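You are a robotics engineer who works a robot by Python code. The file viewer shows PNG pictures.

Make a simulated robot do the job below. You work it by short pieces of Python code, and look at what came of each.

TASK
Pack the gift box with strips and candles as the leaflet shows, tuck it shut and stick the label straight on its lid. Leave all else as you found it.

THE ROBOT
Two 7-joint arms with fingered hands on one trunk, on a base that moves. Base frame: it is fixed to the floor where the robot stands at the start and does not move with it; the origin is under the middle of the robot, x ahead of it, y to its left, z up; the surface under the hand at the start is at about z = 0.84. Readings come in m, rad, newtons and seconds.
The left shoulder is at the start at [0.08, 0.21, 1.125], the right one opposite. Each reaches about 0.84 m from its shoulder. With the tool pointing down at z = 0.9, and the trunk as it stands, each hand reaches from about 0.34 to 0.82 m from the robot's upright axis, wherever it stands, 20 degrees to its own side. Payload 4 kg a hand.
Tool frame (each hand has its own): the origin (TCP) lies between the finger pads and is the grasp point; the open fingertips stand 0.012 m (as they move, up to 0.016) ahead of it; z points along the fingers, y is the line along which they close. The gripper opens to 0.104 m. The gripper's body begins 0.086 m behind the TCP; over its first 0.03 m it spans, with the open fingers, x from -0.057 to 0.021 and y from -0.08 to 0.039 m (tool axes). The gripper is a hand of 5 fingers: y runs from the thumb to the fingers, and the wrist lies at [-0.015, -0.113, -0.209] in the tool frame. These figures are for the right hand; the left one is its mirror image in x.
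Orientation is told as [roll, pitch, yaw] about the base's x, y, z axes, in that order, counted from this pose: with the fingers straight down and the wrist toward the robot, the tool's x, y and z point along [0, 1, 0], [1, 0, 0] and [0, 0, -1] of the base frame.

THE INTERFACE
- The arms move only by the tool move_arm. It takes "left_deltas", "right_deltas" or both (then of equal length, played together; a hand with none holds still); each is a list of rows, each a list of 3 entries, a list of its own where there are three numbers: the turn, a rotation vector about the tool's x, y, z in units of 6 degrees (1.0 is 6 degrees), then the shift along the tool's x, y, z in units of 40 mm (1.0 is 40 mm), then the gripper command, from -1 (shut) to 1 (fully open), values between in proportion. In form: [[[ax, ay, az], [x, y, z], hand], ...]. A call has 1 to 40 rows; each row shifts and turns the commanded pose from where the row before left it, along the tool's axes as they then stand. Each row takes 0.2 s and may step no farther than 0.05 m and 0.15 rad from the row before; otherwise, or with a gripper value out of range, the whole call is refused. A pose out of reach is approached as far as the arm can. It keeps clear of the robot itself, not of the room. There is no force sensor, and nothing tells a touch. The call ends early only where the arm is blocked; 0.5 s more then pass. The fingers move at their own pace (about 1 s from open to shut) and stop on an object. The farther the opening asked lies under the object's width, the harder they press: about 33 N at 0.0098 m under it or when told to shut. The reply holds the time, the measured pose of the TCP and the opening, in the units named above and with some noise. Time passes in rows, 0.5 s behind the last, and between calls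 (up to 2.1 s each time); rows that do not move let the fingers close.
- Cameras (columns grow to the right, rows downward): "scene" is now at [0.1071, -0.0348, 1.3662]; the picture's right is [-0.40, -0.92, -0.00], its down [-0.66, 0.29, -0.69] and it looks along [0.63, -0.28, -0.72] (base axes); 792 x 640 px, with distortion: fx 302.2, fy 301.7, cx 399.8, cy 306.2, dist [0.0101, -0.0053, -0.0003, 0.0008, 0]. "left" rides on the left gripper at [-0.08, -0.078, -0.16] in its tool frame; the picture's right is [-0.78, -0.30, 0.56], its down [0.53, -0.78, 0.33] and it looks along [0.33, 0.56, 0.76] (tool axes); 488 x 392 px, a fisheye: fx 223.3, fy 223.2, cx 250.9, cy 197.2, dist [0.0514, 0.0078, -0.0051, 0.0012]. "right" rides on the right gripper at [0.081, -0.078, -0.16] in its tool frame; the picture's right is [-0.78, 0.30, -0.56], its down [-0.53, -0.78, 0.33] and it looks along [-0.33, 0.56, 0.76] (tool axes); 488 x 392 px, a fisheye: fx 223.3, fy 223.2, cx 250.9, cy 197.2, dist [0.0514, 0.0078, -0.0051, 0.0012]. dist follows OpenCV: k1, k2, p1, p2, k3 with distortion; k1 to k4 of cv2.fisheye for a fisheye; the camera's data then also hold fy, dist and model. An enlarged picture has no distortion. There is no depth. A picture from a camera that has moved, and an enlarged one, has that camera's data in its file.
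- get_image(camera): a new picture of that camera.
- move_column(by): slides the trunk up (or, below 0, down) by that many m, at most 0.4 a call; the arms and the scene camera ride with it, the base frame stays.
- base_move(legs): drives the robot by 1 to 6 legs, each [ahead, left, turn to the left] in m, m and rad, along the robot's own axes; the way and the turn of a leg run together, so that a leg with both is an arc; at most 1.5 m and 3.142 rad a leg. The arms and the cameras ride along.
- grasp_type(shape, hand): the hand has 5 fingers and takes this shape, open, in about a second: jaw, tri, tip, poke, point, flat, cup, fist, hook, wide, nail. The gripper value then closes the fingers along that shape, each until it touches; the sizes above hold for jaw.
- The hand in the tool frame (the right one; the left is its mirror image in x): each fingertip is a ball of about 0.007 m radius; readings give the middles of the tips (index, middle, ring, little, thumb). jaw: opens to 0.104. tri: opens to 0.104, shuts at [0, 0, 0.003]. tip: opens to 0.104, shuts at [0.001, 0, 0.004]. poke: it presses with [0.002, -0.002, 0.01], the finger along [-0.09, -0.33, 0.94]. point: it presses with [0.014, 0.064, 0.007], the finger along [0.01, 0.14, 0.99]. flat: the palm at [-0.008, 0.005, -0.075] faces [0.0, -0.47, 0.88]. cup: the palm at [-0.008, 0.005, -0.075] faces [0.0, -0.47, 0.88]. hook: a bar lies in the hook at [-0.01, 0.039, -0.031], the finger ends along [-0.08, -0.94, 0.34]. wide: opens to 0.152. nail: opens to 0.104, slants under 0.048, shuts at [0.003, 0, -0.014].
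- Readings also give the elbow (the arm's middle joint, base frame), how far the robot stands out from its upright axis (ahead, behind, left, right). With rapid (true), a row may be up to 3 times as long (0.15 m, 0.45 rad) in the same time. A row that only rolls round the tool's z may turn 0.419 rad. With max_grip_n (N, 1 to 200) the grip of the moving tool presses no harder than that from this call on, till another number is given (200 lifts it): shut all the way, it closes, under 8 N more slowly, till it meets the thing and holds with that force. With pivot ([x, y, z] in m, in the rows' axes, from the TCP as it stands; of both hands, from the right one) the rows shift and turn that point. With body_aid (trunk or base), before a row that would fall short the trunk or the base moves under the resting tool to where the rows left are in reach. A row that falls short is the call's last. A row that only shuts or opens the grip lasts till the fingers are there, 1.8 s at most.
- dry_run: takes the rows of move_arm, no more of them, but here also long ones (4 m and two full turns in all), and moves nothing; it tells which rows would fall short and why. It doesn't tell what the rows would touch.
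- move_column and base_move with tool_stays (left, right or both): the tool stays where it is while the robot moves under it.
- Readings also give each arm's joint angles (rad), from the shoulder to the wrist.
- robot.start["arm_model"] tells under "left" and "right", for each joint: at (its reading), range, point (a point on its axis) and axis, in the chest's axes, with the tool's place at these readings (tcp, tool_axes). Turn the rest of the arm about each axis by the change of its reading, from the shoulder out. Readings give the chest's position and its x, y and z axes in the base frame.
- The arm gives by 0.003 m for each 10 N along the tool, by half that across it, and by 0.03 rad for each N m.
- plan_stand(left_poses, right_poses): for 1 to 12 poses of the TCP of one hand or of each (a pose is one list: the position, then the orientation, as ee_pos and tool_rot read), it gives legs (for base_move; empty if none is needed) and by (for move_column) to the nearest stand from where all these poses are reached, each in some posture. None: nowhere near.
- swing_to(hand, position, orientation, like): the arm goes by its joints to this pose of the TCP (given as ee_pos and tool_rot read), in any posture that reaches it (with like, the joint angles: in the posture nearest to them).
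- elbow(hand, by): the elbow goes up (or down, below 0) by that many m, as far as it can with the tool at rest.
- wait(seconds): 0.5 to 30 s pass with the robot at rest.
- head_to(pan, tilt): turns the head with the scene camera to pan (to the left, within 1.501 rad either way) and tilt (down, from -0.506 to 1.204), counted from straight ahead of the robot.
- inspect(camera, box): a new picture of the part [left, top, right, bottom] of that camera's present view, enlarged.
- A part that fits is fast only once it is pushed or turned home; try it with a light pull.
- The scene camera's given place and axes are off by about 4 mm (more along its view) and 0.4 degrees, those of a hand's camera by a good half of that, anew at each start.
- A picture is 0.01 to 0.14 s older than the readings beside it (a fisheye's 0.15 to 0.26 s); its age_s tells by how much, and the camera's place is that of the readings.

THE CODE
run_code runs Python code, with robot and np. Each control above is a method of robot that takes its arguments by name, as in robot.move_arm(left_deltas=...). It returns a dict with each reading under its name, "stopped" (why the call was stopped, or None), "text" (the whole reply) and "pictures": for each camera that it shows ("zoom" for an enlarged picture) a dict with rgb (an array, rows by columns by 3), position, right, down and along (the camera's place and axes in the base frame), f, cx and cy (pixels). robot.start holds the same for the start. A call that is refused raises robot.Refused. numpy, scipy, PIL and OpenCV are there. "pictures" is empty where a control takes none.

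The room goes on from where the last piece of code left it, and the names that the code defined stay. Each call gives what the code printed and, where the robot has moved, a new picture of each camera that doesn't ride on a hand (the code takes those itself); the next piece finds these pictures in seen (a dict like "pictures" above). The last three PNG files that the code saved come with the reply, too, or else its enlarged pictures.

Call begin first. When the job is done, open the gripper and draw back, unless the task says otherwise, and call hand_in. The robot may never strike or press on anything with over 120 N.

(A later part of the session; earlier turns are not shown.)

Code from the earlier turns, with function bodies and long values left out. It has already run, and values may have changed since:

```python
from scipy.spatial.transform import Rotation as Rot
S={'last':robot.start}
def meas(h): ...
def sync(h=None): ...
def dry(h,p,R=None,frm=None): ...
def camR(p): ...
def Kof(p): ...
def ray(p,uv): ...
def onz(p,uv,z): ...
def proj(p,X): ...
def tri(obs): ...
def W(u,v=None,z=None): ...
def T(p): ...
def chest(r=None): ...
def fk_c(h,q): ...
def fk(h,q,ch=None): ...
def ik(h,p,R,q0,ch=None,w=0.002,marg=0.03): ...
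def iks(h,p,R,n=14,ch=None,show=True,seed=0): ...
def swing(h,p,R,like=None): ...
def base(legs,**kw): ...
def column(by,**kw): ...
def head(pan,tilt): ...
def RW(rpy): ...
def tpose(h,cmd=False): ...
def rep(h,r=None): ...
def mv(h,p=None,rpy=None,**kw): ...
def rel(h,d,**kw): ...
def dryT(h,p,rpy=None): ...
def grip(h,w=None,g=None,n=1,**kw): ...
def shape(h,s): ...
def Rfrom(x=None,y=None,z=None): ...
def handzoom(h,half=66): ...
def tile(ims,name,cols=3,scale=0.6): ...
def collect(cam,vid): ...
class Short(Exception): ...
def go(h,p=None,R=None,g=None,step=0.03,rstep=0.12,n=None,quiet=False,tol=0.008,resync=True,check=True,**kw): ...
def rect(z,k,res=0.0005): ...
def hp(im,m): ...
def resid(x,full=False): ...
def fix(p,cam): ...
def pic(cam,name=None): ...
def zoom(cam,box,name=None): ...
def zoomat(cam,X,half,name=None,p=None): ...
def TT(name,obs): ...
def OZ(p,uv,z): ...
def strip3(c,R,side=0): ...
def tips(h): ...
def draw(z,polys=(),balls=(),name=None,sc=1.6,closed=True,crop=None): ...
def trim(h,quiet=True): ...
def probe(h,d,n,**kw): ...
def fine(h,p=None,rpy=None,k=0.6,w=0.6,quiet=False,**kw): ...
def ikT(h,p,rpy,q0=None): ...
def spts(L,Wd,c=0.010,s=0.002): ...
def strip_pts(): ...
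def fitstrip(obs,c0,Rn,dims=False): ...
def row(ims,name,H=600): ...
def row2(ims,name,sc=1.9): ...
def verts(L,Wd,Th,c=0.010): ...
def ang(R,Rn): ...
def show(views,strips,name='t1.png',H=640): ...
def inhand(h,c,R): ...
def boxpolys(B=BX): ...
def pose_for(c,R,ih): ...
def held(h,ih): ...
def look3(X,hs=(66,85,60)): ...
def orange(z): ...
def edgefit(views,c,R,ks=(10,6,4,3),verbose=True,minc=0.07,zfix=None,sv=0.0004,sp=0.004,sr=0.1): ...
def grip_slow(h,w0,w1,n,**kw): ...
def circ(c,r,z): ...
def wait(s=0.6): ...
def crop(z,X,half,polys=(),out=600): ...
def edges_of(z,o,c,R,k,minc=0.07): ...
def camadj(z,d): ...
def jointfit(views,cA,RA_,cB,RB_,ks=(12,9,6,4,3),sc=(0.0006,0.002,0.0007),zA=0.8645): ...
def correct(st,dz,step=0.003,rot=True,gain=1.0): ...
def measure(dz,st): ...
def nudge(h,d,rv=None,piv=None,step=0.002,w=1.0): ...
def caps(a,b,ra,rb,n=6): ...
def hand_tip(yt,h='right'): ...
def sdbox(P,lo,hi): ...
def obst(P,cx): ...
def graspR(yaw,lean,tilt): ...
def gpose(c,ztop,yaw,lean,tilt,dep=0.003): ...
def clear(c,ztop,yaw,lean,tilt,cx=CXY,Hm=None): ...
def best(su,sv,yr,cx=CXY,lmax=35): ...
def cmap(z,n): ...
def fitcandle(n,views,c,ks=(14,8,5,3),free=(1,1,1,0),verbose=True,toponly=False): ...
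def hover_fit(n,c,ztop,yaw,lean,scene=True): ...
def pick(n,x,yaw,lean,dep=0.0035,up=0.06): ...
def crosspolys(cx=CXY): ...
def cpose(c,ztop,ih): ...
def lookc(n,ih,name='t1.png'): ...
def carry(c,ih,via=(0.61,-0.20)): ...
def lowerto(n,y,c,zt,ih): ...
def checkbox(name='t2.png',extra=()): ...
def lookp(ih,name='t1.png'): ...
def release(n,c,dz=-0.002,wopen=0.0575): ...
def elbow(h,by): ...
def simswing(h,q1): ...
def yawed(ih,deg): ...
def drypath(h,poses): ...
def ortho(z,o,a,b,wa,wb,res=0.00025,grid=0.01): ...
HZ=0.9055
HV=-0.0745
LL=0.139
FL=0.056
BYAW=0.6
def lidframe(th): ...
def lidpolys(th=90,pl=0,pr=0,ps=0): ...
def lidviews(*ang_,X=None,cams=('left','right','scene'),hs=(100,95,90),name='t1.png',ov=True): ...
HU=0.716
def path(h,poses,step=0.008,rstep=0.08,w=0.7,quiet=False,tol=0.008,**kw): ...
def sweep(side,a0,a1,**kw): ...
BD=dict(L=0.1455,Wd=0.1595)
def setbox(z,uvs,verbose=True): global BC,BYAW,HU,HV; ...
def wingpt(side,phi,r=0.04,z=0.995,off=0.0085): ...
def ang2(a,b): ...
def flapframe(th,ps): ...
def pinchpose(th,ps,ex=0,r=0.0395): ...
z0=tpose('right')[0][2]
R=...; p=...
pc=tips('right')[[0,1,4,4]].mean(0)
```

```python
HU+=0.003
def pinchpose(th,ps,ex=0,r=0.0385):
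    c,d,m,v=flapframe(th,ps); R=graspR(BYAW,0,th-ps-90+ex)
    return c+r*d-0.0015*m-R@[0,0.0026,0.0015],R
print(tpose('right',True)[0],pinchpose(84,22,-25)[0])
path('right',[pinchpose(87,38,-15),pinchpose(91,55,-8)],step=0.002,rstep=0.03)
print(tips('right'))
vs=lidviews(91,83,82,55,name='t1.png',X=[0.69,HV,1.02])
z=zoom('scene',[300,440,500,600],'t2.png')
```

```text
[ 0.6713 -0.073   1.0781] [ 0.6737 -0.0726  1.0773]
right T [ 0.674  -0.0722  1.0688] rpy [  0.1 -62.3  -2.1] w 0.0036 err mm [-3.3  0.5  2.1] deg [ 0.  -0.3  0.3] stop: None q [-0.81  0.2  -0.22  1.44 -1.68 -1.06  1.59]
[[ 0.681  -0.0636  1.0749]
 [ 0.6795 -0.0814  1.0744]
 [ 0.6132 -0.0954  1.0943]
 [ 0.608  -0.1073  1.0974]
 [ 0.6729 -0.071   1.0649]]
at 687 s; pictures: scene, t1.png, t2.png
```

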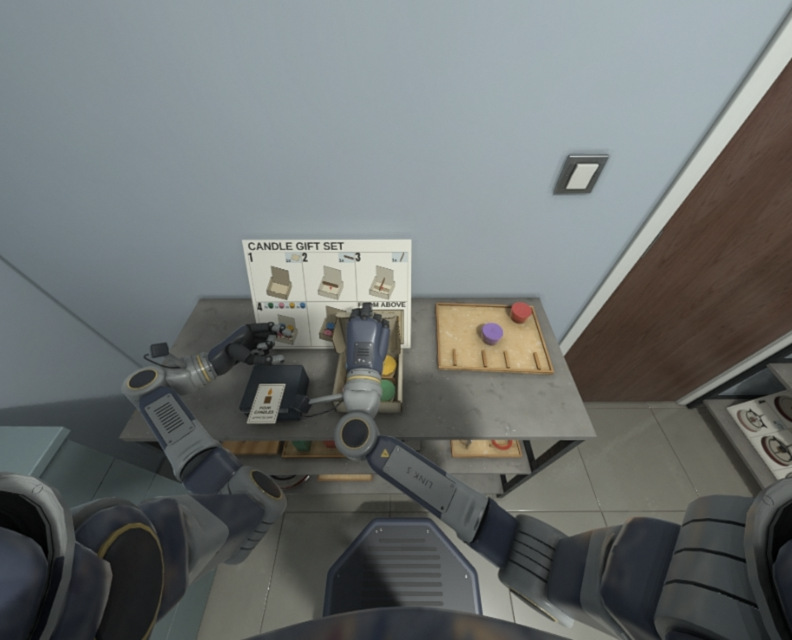

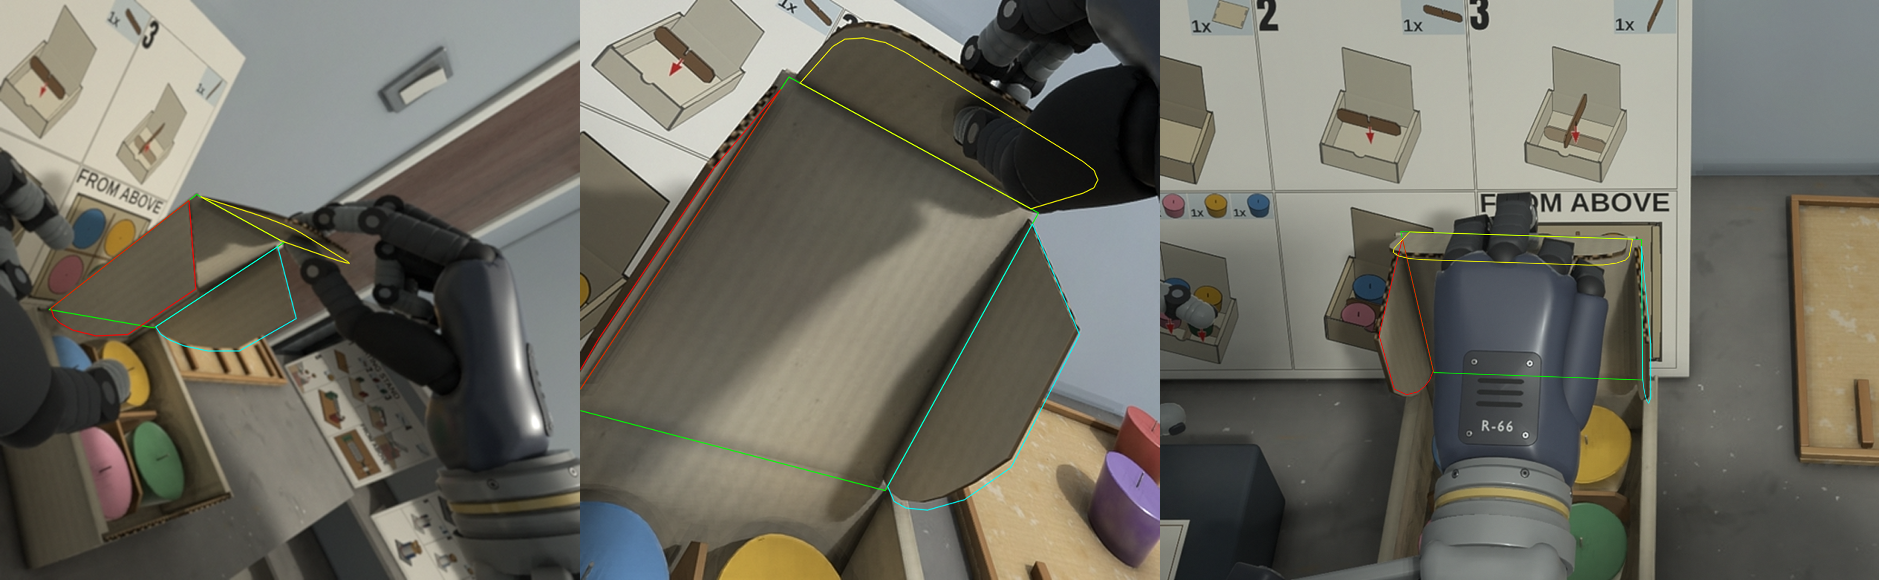

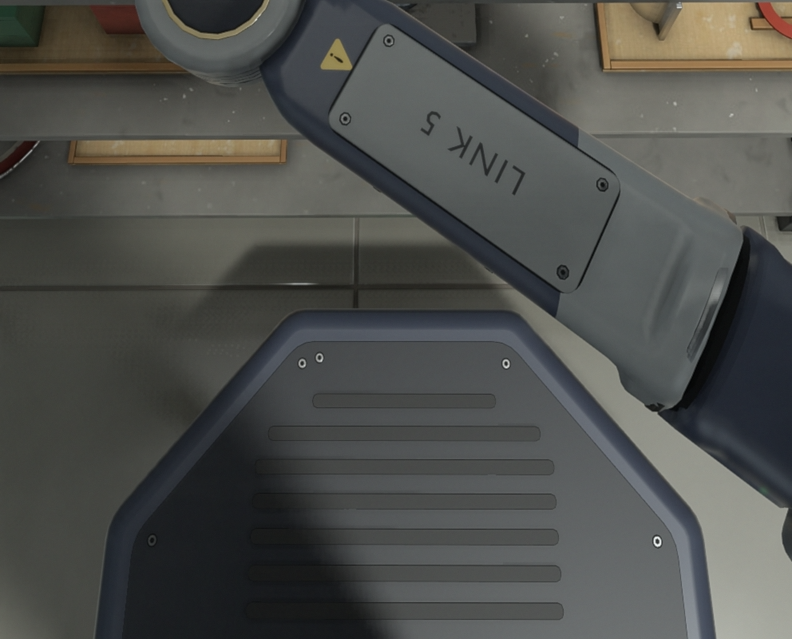

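```python
path('right',[pinchpose(95,70,-5),pinchpose(99,86,-2),pinchpose(103,101,0)],step=0.003,rstep=0.04)
print(tips('right'))
vs=lidviews(103,83,82,100,name='t1.png',X=[0.70,HV,1.02])
```

```text
right T [ 0.6977 -0.0729  1.043 ] rpy [ -1.9 -88.4  -0.3] w 0.0052 err mm [-1.3  0.7  1.8] deg [-0.1 -0.3  0.1] stop: None q [-0.7   0.34 -0.31  0.84 -2.26 -1.38  2.24]
[[ 0.6992 -0.0679  1.0494]
 [ 0.6996 -0.0825  1.0511]
 [ 0.6316 -0.0957  1.0396]
 [ 0.6255 -0.1076  1.0403]
 [ 0.6986 -0.0737  1.0384]]
at 691 s; pictures: scene, t1.png
```

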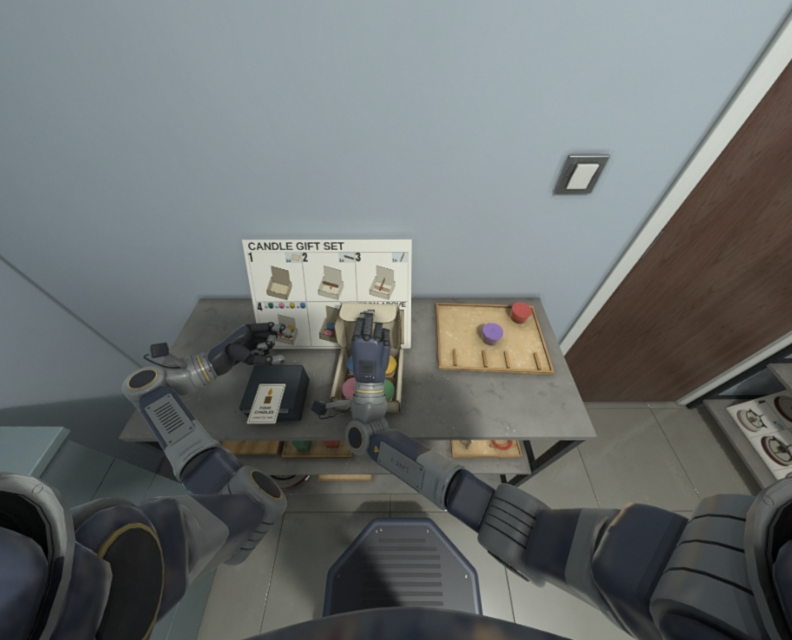

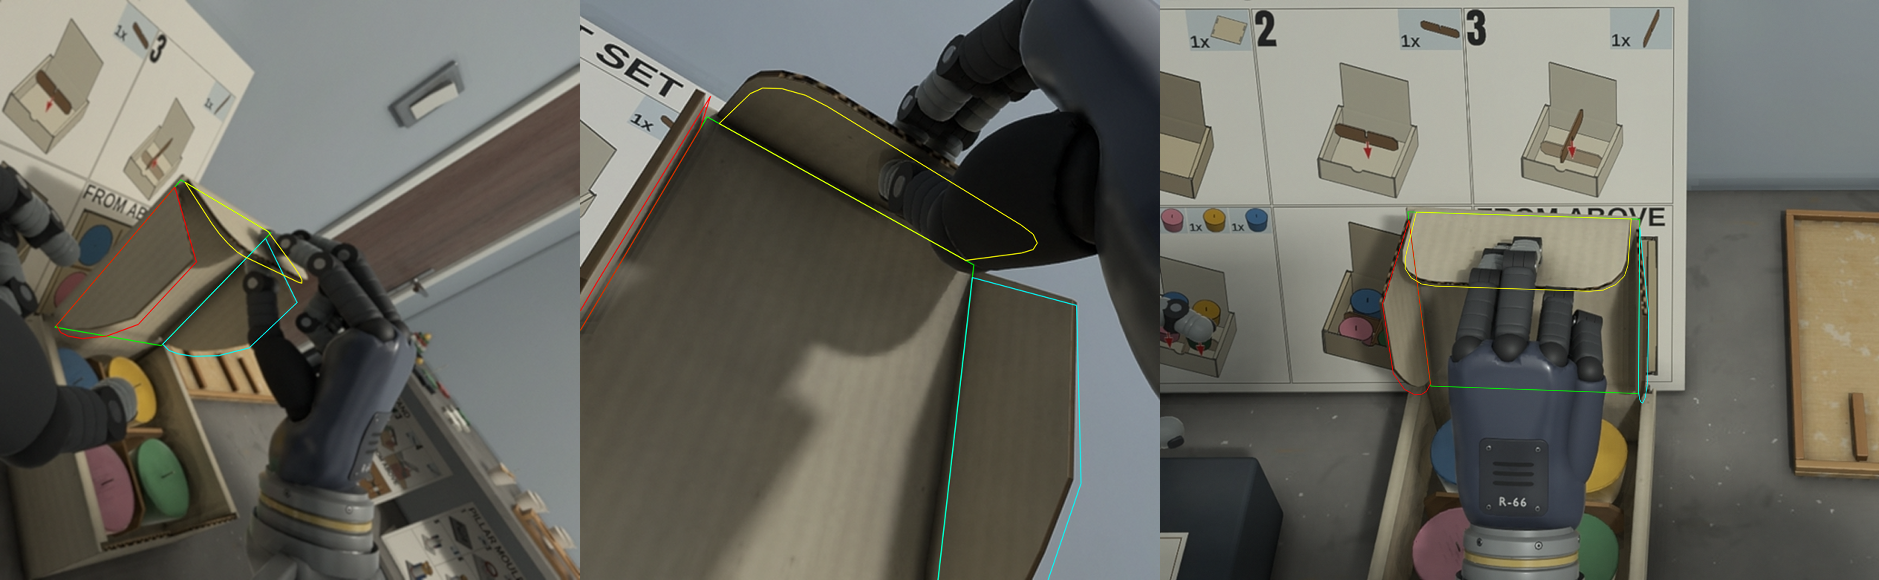

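```python
path('right',[pinchpose(97,86,0),pinchpose(92,68,0)],step=0.004,rstep=0.05)
grip_slow('right',0.008,0.045,6); wait(0.6)
p,R=tpose('right',True)
mv('right',p-R[:,2]*0.06,R,step=0.01); wait(0.7)
vs=lidviews(91,83,82,60,name='t1.png',X=[0.70,HV,1.02])
```

```text
right T [ 0.6756 -0.0714  1.06  ] rpy [ -0.1 -66.2  -2.3] w 0.0046 err mm [-0.1  1.2  0.3] deg [-0.  -0.2 -0.1] stop: None q [-0.83  0.19 -0.2   1.37 -1.8  -1.09  1.71]
right T [ 0.6191 -0.0722  1.0841] rpy [  0.2 -66.1  -2.4] w 0.0431 err mm [-1.8 -1.8  0. ] deg [ 0.1 -0.1  0.1] stop: None q [-0.91  0.11 -0.26  1.54 -1.76 -1.21  1.58]
at 700 s; pictures: scene, t1.png
```

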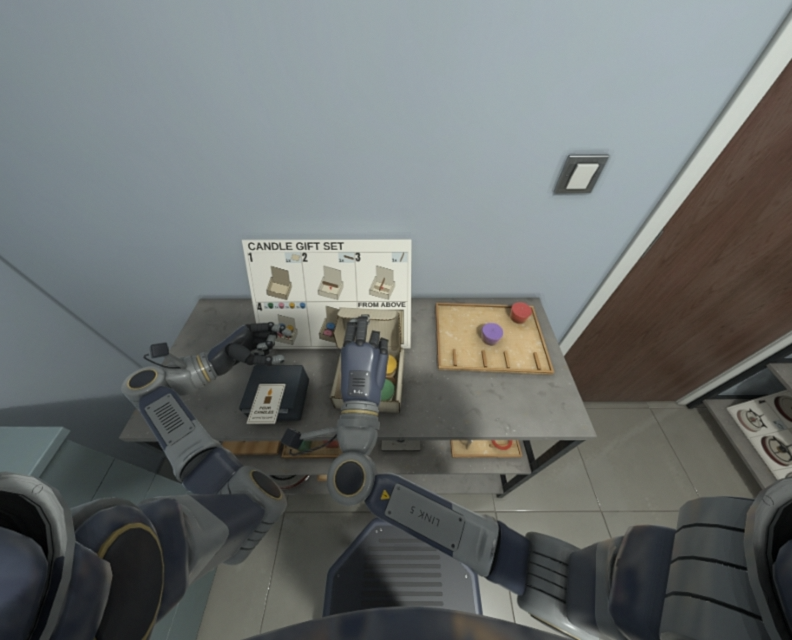

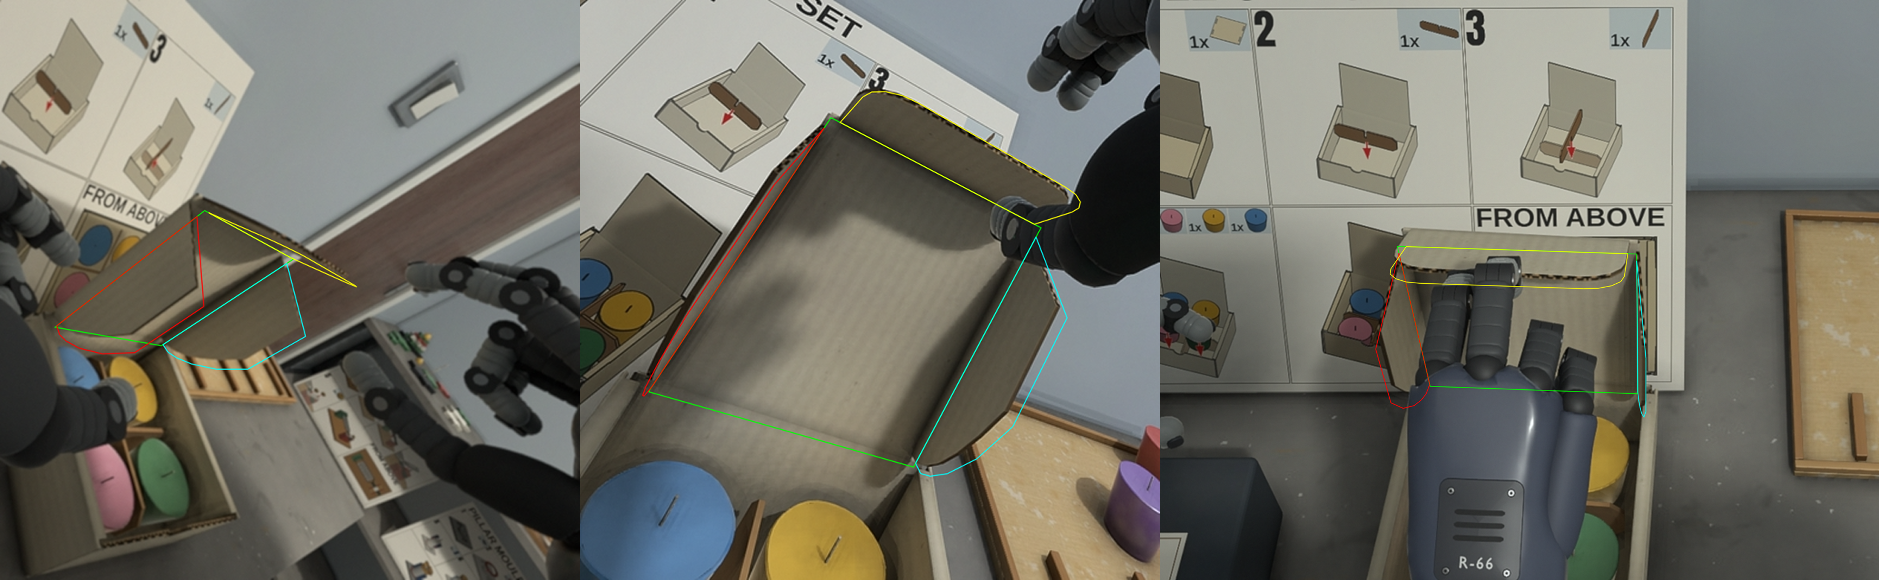

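```python
mv('right',[0.62,-0.12,1.14],graspR(BYAW,0,-35),step=0.02)
mv('right',[0.65,-0.25,1.16],graspR(BYAW,0,-5),step=0.025); 
shape('right','jaw'); wait(0.6)
zb=zoomat('scene',[0.65,-0.075,0.96],80,'t2.png')
```

```text
right T [ 0.6197 -0.1183  1.1408] rpy [ -0.3 -34.9  -2.2] w 0.0431 err mm [-0.3  1.7  0.8] deg [-0.3  0.1 -0. ] stop: None q [-0.87  0.3  -0.14  2.   -0.96 -1.45  0.73]
right T [ 0.6502 -0.2515  1.1586] rpy [ 0.1 -4.7 -2.4] w 0.0431 err mm [ 0.2 -1.5 -1.4] deg [ 0.1  0.3 -0.1] stop: None q [-0.55  0.69  0.22  2.03 -0.41 -1.96  0.06]
right jaw 0.0969 [[0.0061, 0.0582, 0.0023], [-0.0105, 0.0594, 0.0039], [-0.0281, 0.0505, 0.002], [-0.0421, 0.0482, -0.0149], [0.0006, -0.0599, 0.0026]]
at 705 s; pictures: scene, t2.png
```

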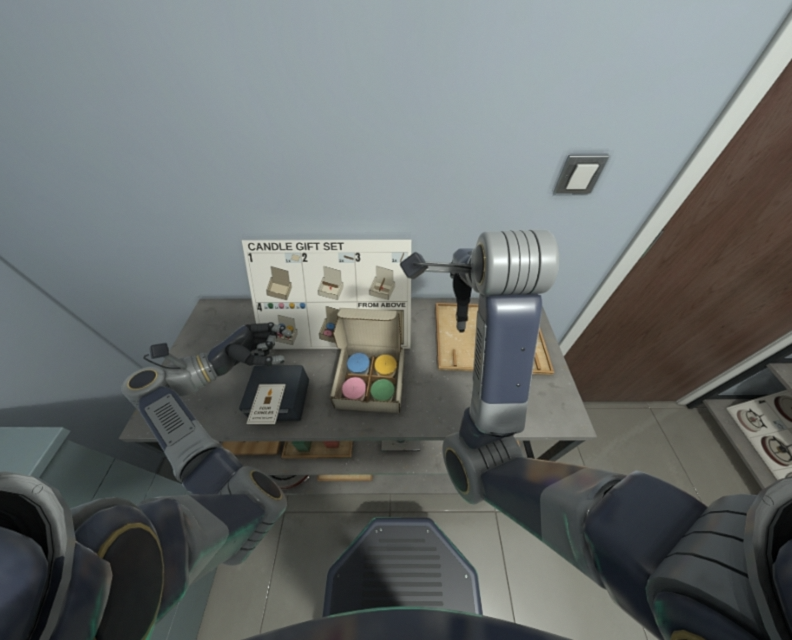

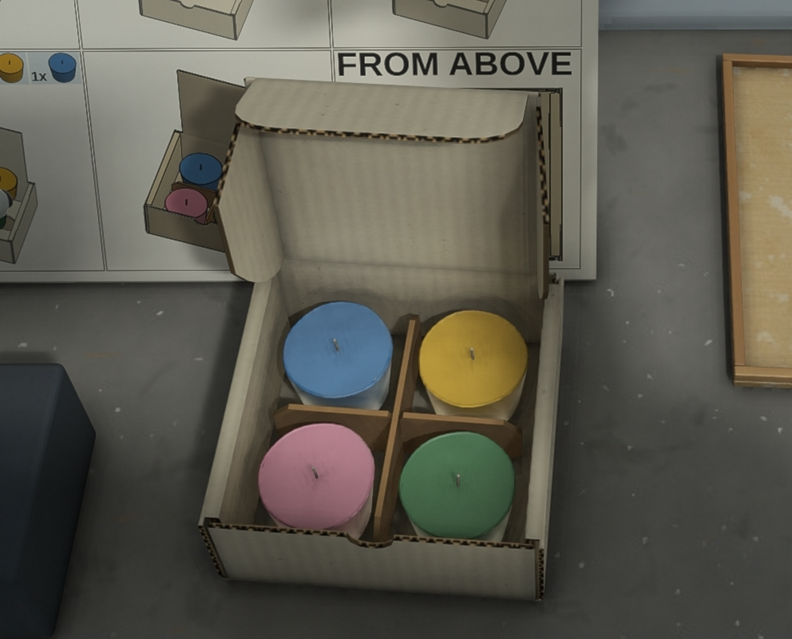

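```python
setbox(zb,[(199,521),(546,542),(563,279),None])
vs=lidviews(92,83,82,66,name='t1.png',hs=(100,95,80))
def lidF(th,a=0.028,off=0.010):
    o,s,v,n=lidframe(th); return o+(LL-a)*s-off*n
def flapT(th,ps,r=0.028,off=0.010):
    c,d,m,v=flapframe(th,ps); return c+r*d-off*m
for th,ps in [(35,66),(35,90),(30,106),(24,106),(19,106)]:
    F=lidF(th); Tm=flapT(th,ps); D=F-Tm
    c,d,m,v=flapframe(th,ps); tip=c+FL*d
    print(th,ps,np.round(F,4),np.round(Tm,4),'w %.4f tilt %.1f'%(np.linalg.norm(D)-0.014,-np.degrees(np.arctan2(D[2],np.hypot(D[0],D[1])))),'tip from wall %.4f above %.4f'%(0.141-np.hypot(*(tip-[HU,HV,0])[:2]),tip[2]-HZ))
```

```text
box centre [ 0.6423 -0.0704] yaw -3.9 hinge 0.7144 -0.0753 res 1.8
35 66 [ 0.6294 -0.0695  0.9774] [ 0.5717 -0.0656  0.9794] w 0.0439 tilt 2.0 tip from wall -0.0209 above 0.0509
35 90 [ 0.6294 -0.0695  0.9774] [ 0.5766 -0.0659  0.968 ] w 0.0397 tilt -10.0 tip from wall -0.0050 above 0.0339
30 106 [ 0.6234 -0.0691  0.9697] [ 0.5778 -0.066   0.9503] w 0.0357 tilt -23.0 tip from wall 0.0071 above 0.0152
24 106 [ 0.6172 -0.0687  0.9598] [ 0.5739 -0.0658  0.9357] w 0.0357 tilt -29.0 tip from wall 0.0062 above 0.0011
19 106 [ 0.6129 -0.0684  0.9511] [ 0.5718 -0.0656  0.9233] w 0.0357 tilt -34.0 tip from wall 0.0066 above -0.0107
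at 705 s; pictures: t1.png
```

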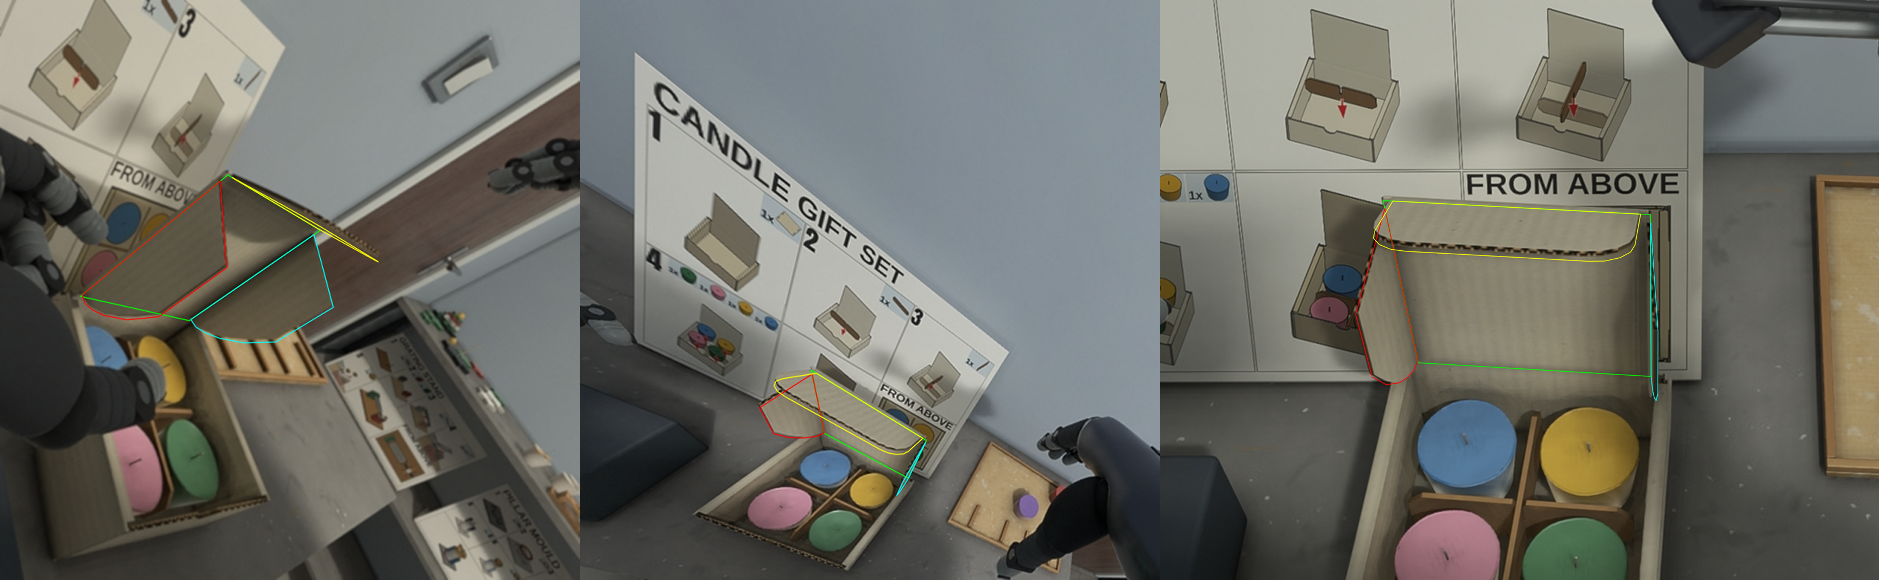

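```python
def poseF(F,tilt,w):
    R=graspR(BYAW,0,tilt); return np.array(F)-R@[0,w/2+0.007,0.004],R
w0=0.085
p,R=poseF(lidF(92,0.022,0.024),0,w0)
mv('right',[p[0],p[1],1.14],R,step=0.025,g=2*w0/0.104-1); wait(0.4)
fine('right',p,R,step=0.012)
print(tips('right'))
vs=lidviews(92,83,82,62,name='t2.png',X=[0.69,HV,1.0])
path('right',[poseF(lidF(th,0.022),0,w0) for th in (92,86,80,74,68,62)],step=0.006)
vs=lidviews(62,86,86,62,name='t1.png',X=[0.66,HV,0.96])
```

```text
right T [ 0.6927 -0.073   1.1401] rpy [-0.5 -0.2 -3.8] w 0.0844 err mm [-0.3  0.9  0.1] deg [-0.5 -0.1  0.1] stop: None q [-0.78  0.92  0.1   1.42 -0.53 -1.8   0.5 ]
right T [ 0.6933 -0.0732  1.0268] rpy [-0.2 -0.1 -3.7] w 0.0844 err mm [0.3 0.7 1.2] deg [-0.2 -0.1  0.2] stop: None q [-0.78  0.68  0.12  1.38 -0.5  -1.54  0.63]
[[ 0.7429 -0.0697  1.0228]
 [ 0.7429 -0.0865  1.0224]
 [ 0.7416 -0.1031  1.0268]
 [ 0.7412 -0.1194  1.0434]
 [ 0.6436 -0.0688  1.0234]]
right T [ 0.6198 -0.0684  1.0206] rpy [-0.2 -0.3 -3.7] w 0.0828 err mm [0.9 0.4 3.1] deg [-0.2 -0.3  0.2] stop: None q [-0.9   0.53  0.07  1.59 -0.53 -1.66  0.72]
at 715 s; pictures: scene, t2.png, t1.png
```

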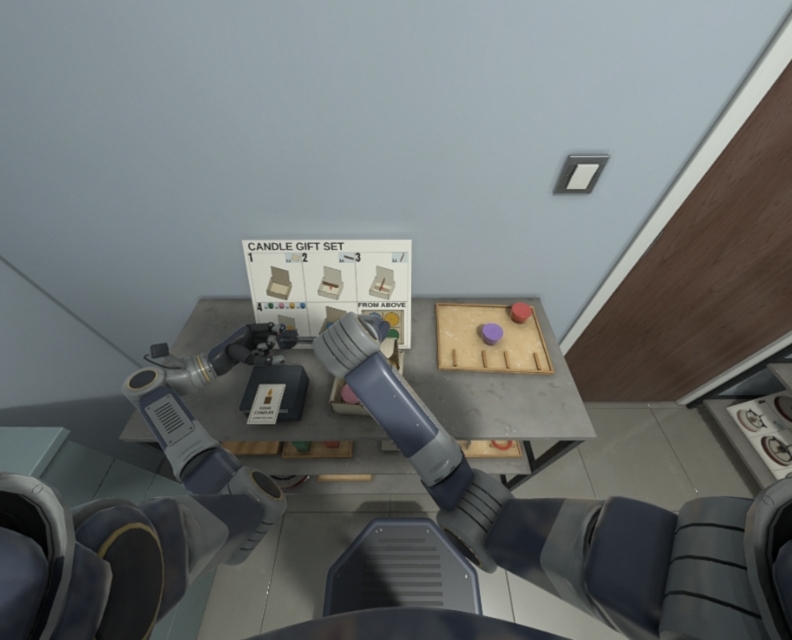

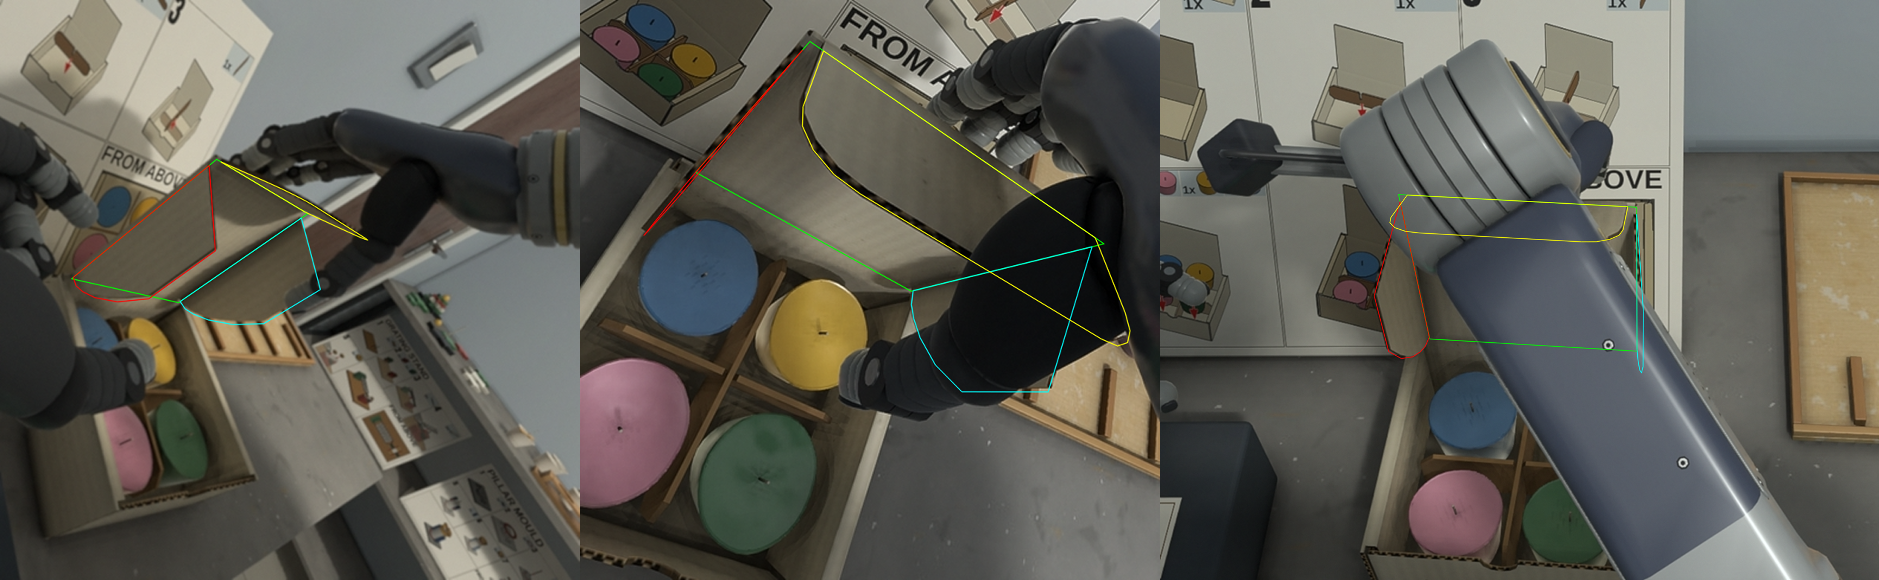

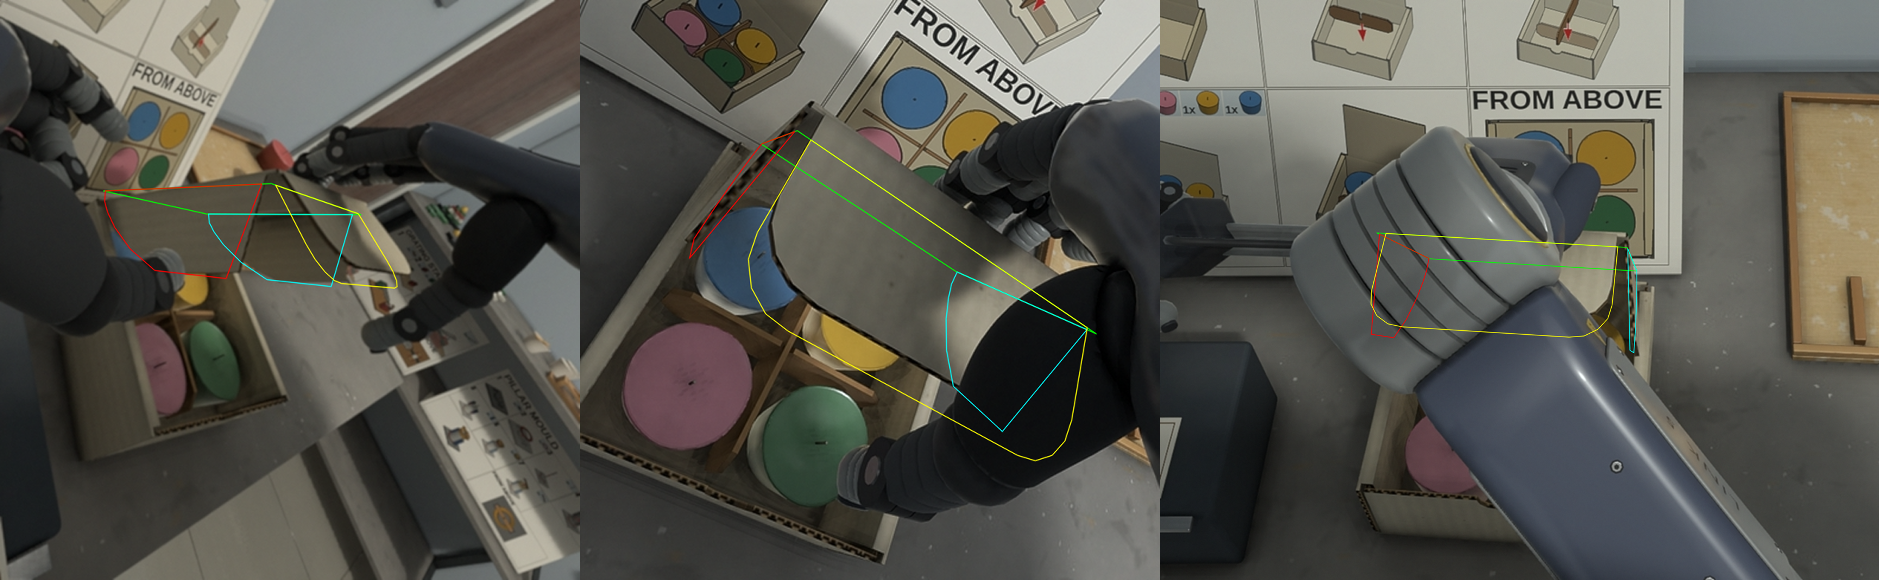

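```python
def boxpolys():
    Rb=Rot.from_euler('z',BYAW,degrees=True).as_matrix(); M=np.array([(-1,1,0),(-1,-1,0),(1,-1,0),(1,1,0)])*[BD['L']/2,BD['Wd']/2,0]
    top=M@Rb.T+[BC[0],BC[1],HZ]; bot=top.copy(); bot[:,2]=0.842
    return [top,bot]
print(tips('right'))
zl=zoomat('left',[0.64,HV,0.92],80); zr=zoomat('right',[0.64,HV+0.02,0.92],110); zs=zoomat('scene',[0.64,HV,0.92],60)
row([draw(z,boxpolys()) for z in (zl,zr,zs)],'t1.png',700)
z1=zoomat('right',[0.70,HV+0.07,0.92],35); z2=zoomat('scene',[0.69,HV-0.07,0.93],25); z3=zoomat('left',[0.69,HV+0.07,0.92],40)
row([z1,z2,z3],'t2.png',700)
```

```text
[[ 0.67   -0.0652  1.0176]
 [ 0.6695 -0.0817  1.0164]
 [ 0.6682 -0.0983  1.0208]
 [ 0.6678 -0.1146  1.0374]
 [ 0.5701 -0.064   1.017 ]]
at 715 s; pictures: t1.png, t2.png
```

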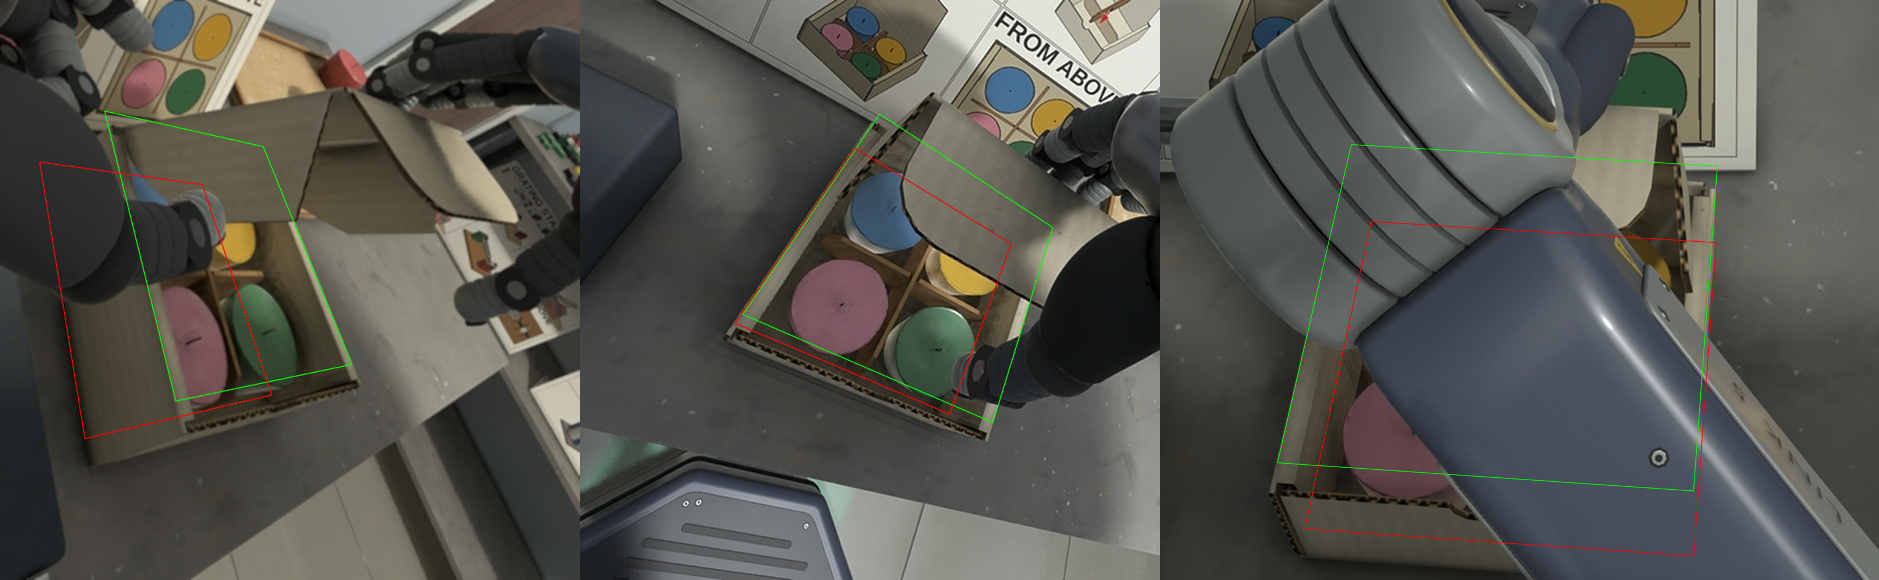

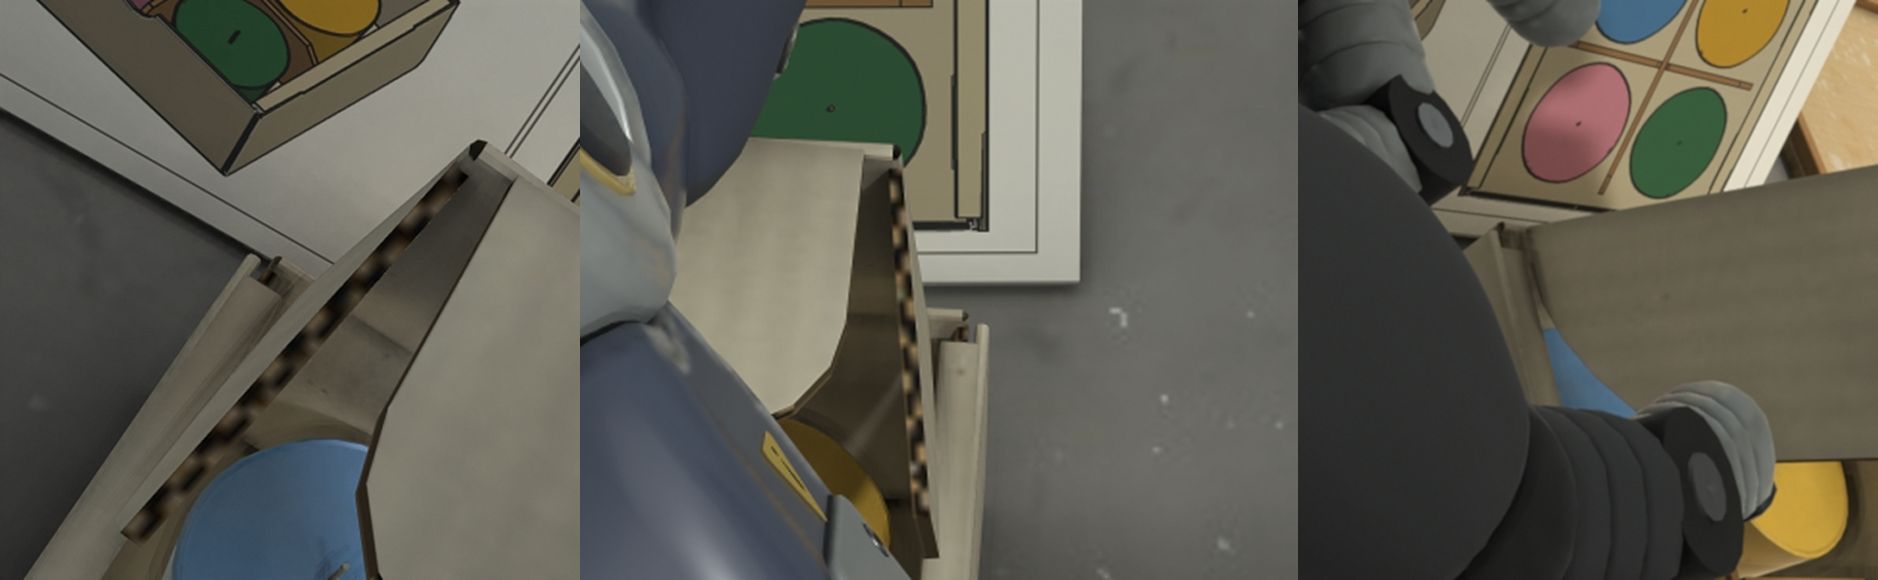

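```python
def pan(vs,i,xy,H=700):
    """row-picture pixel -> (view, pixel in that view)"""
    ims=[v['rgb'] for v in vs]; tot=sum(m.shape[1]/m.shape[0] for m in ims); Hh=int(min(H,1880/tot))
    x0=sum(int(m.shape[1]*Hh/m.shape[0]) for m in ims[:i]); k=ims[i].shape[0]/Hh
    return vs[i],((xy[0]-x0+0.5)*k-0.5,(xy[1]+0.5)*k-0.5)
def setbox2(obs,zh=None):
    global HU,HV,BYAW,BC
    M=np.array([(-1,1),(-1,-1),(1,-1),(1,1)])*[BD['L']/2,BD['Wd']/2]; i=[dict(FL=0,FR=1,BR=2,BL=3)[k[:2]] for k,_ in obs]
    P=np.array([OZ(z,[uv],0.842 if k.endswith('b') else HZ)[0,:2] for k,(z,uv) in obs]); A=M[i]-M[i].mean(0); Q=P-P.mean(0)
    a=np.arctan2((A[:,0]*Q[:,1]-A[:,1]*Q[:,0]).sum(),(A*Q).sum()); R2=np.array([[np.cos(a),-np.sin(a)],[np.sin(a),np.cos(a)]])
    BC=P.mean(0)-R2@M[i].mean(0); BYAW=np.degrees(a); HU,HV=BC+R2@[0.0722,0]
    print('box centre',BC,'yaw %.1f'%BYAW,'hinge',round(HU,4),round(HV,4),'res',np.round((M[i]@R2.T+BC-P)*1000,1).tolist())
A3=(zl,zr,zs); B3=(z1,z2,z3)
setbox2([('FL',pan(A3,1,(724,338))),('FR',pan(A3,1,(988,440))),('BL',pan(B3,0,(248,257))),('FL',pan(A3,2,(1269,495))),('BR',pan(B3,1,(988,325)))])
Ft=tips('right')[:2].mean(0); dd=Ft-[HU,HV,HZ]; print(np.hypot(dd[0],dd[2]),np.degrees(np.arctan2(dd[2],-dd[0])))
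row([draw(z,lidpolys(67,84,84,62)) for z in vs],'t2.png',700)
```

```text
Traceback (most recent call last):
  File "code136", line 14, in <module>
    setbox2([('FL',pan(A3,1,(724,338))),('FR',pan(A3,1,(988,440))),('BL',pan(B3,0,(248,257))),('FL',pan(A3,2,(1269,495))),('BR',pan(B3,1,(988,325)))])
    ~~~~~~~^^^^^^^^^^^^^^^^^^^^^^^^^^^^^^^^^^^^^^^^^^^^^^^^^^^^^^^^^^^^^^^^^^^^^^^^^^^^^^^^^^^^^^^^^^^^^^^^^^^^^^^^^^^^^^^^^^^^^^^^^^^^^^^^^^^^^^^^^^^
  File "code136", line 9, in setbox2
    P=np.array([OZ(z,[uv],0.842 if k.endswith('b') else HZ)[0,:2] for k,(z,uv) in obs]); A=M[i]-M[i].mean(0); Q=P-P.mean(0)
                ~~~~~~~~~~~~~~~~~~~~~~~~~~~~~~~~~~~~~~~~~~~^^^^^^
IndexError: too many indices for array: array is 1-dimensional, but 2 were indexed
at 715 s; pictures: none, as the robot has not moved
```

```python
def setbox2(obs,zh=None):
    global HU,HV,BYAW,BC
    M=np.array([(-1,1),(-1,-1),(1,-1),(1,1)])*[BD['L']/2,BD['Wd']/2]; i=[dict(FL=0,FR=1,BR=2,BL=3)[k[:2]] for k,_ in obs]
    P=np.array([np.ravel(OZ(z,[uv],0.842 if k.endswith('b') else HZ))[:2] for k,(z,uv) in obs]); A=M[i]-M[i].mean(0); Q=P-P.mean(0)
    a=np.arctan2((A[:,0]*Q[:,1]-A[:,1]*Q[:,0]).sum(),(A*Q).sum()); R2=np.array([[np.cos(a),-np.sin(a)],[np.sin(a),np.cos(a)]])
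    BC=P.mean(0)-R2@M[i].mean(0); BYAW=np.degrees(a); HU,HV=BC+R2@[0.0722,0]
    print('box centre',BC,'yaw %.1f'%BYAW,'hinge',round(HU,4),round(HV,4),'res',np.round((M[i]@R2.T+BC-P)*1000,1).tolist())
setbox2([('FL',pan(A3,1,(724,338))),('FR',pan(A3,1,(988,440))),('BL',pan(B3,0,(248,257))),('FL',pan(A3,2,(1269,495))),('BR',pan(B3,1,(988,325)))])
Ft=tips('right')[:2].mean(0); dd=Ft-[HU,HV,HZ]; print(np.hypot(dd[0],dd[2]),np.degrees(np.arctan2(dd[2],-dd[0])))
row([draw(z,lidpolys(68,84,84,62)) for z in vs],'t2.png',700)
```

```text
box centre [ 0.6309 -0.0693] yaw -3.6 hinge 0.703 -0.0738 res [[0.8, -0.9], [-1.0, 0.7], [-1.7, -0.1], [1.2, -0.2], [0.8, 0.5]]
0.11636387568430305 73.3887128133985
at 715 s; pictures: t2.png
```

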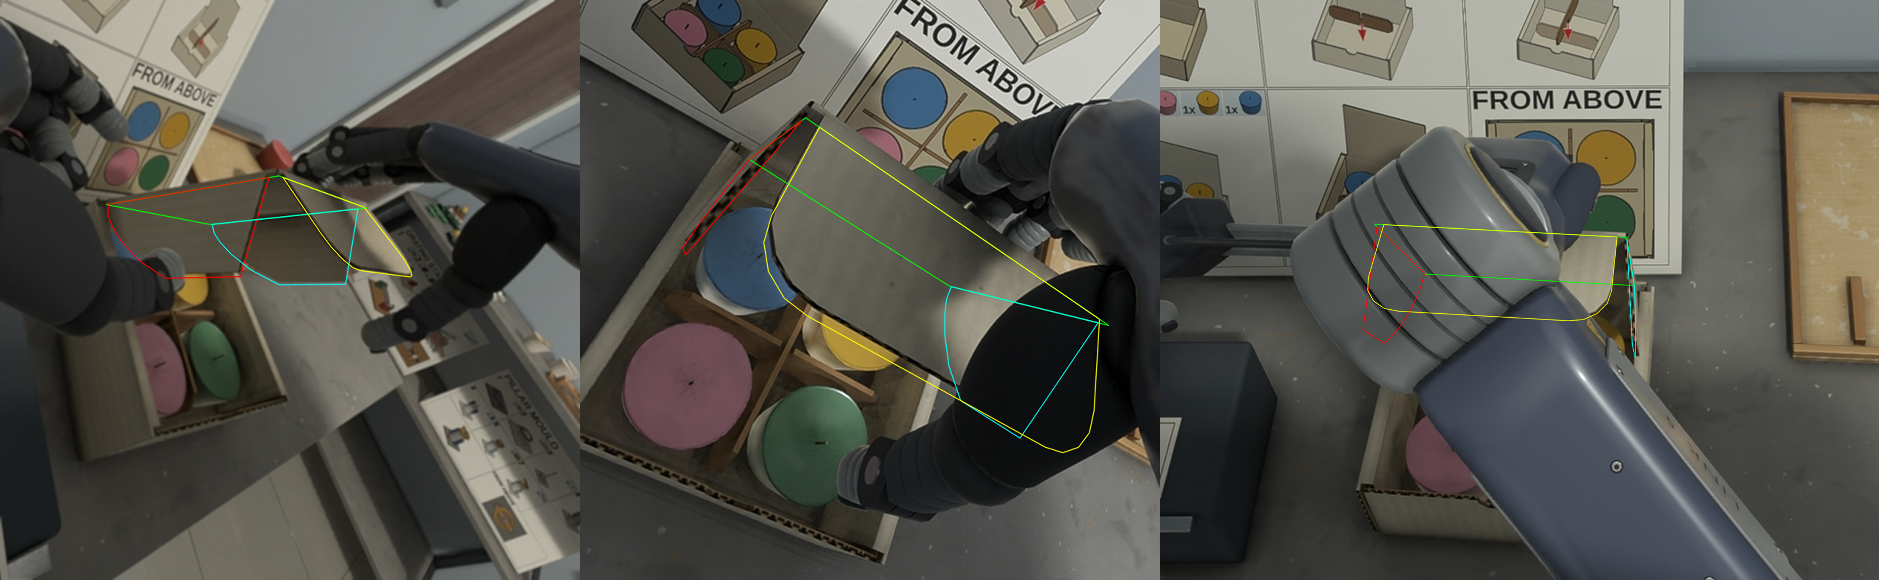

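```python
print(poseF(lidF(68.5,0.023),0,w0)[0],tpose('right',True)[0],tpose('right')[0])
path('right',[poseF(lidF(th,a),0,w0) for th,a in ((64,0.024),(58,0.024),(53,0.024),(48,0.024))],step=0.005)
print(tips('right'))
def look(th,ps,X=None,hs=(80,105,60),pl=86,name='t1.png',box=True):
    X=[BC[0]-0.01,BC[1],0.94] if X is None else X
    vs=[zoomat(c,X,h) for c,h in zip(('left','right','scene'),hs)]
    row([draw(z,lidpolys(th,pl,pl,ps)+(boxpolys()[:1] if box else [])) for z in vs],name,700); return vs
vs=look(48,60)
z1=zoomat('right',[0.67,HV+0.07,0.91],40); z2=zoomat('scene',[0.66,HV-0.07,0.92],25); z3=zoomat('left',[0.66,HV+0.07,0.92],45)
row([z1,z2,z3],'t2.png',700)
```

```text
[ 0.6204 -0.0686  1.0211] [ 0.619  -0.0688  1.0175] [ 0.6198 -0.0684  1.0206]
right T [ 0.5837 -0.0656  1.0031] rpy [-0.2 -0.3 -3.7] w 0.085 err mm [-0.5  0.7  1.4] deg [-0.2 -0.3 -0.1] stop: None q [-0.96  0.44  0.04  1.66 -0.55 -1.68  0.81]
[[ 0.6331 -0.0625  0.9977]
 [ 0.6319 -0.0796  0.9994]
 [ 0.6321 -0.0955  1.0032]
 [ 0.6316 -0.1118  1.0199]
 [ 0.534  -0.0612  0.9995]]
at 719 s; pictures: scene, t1.png, t2.png
```

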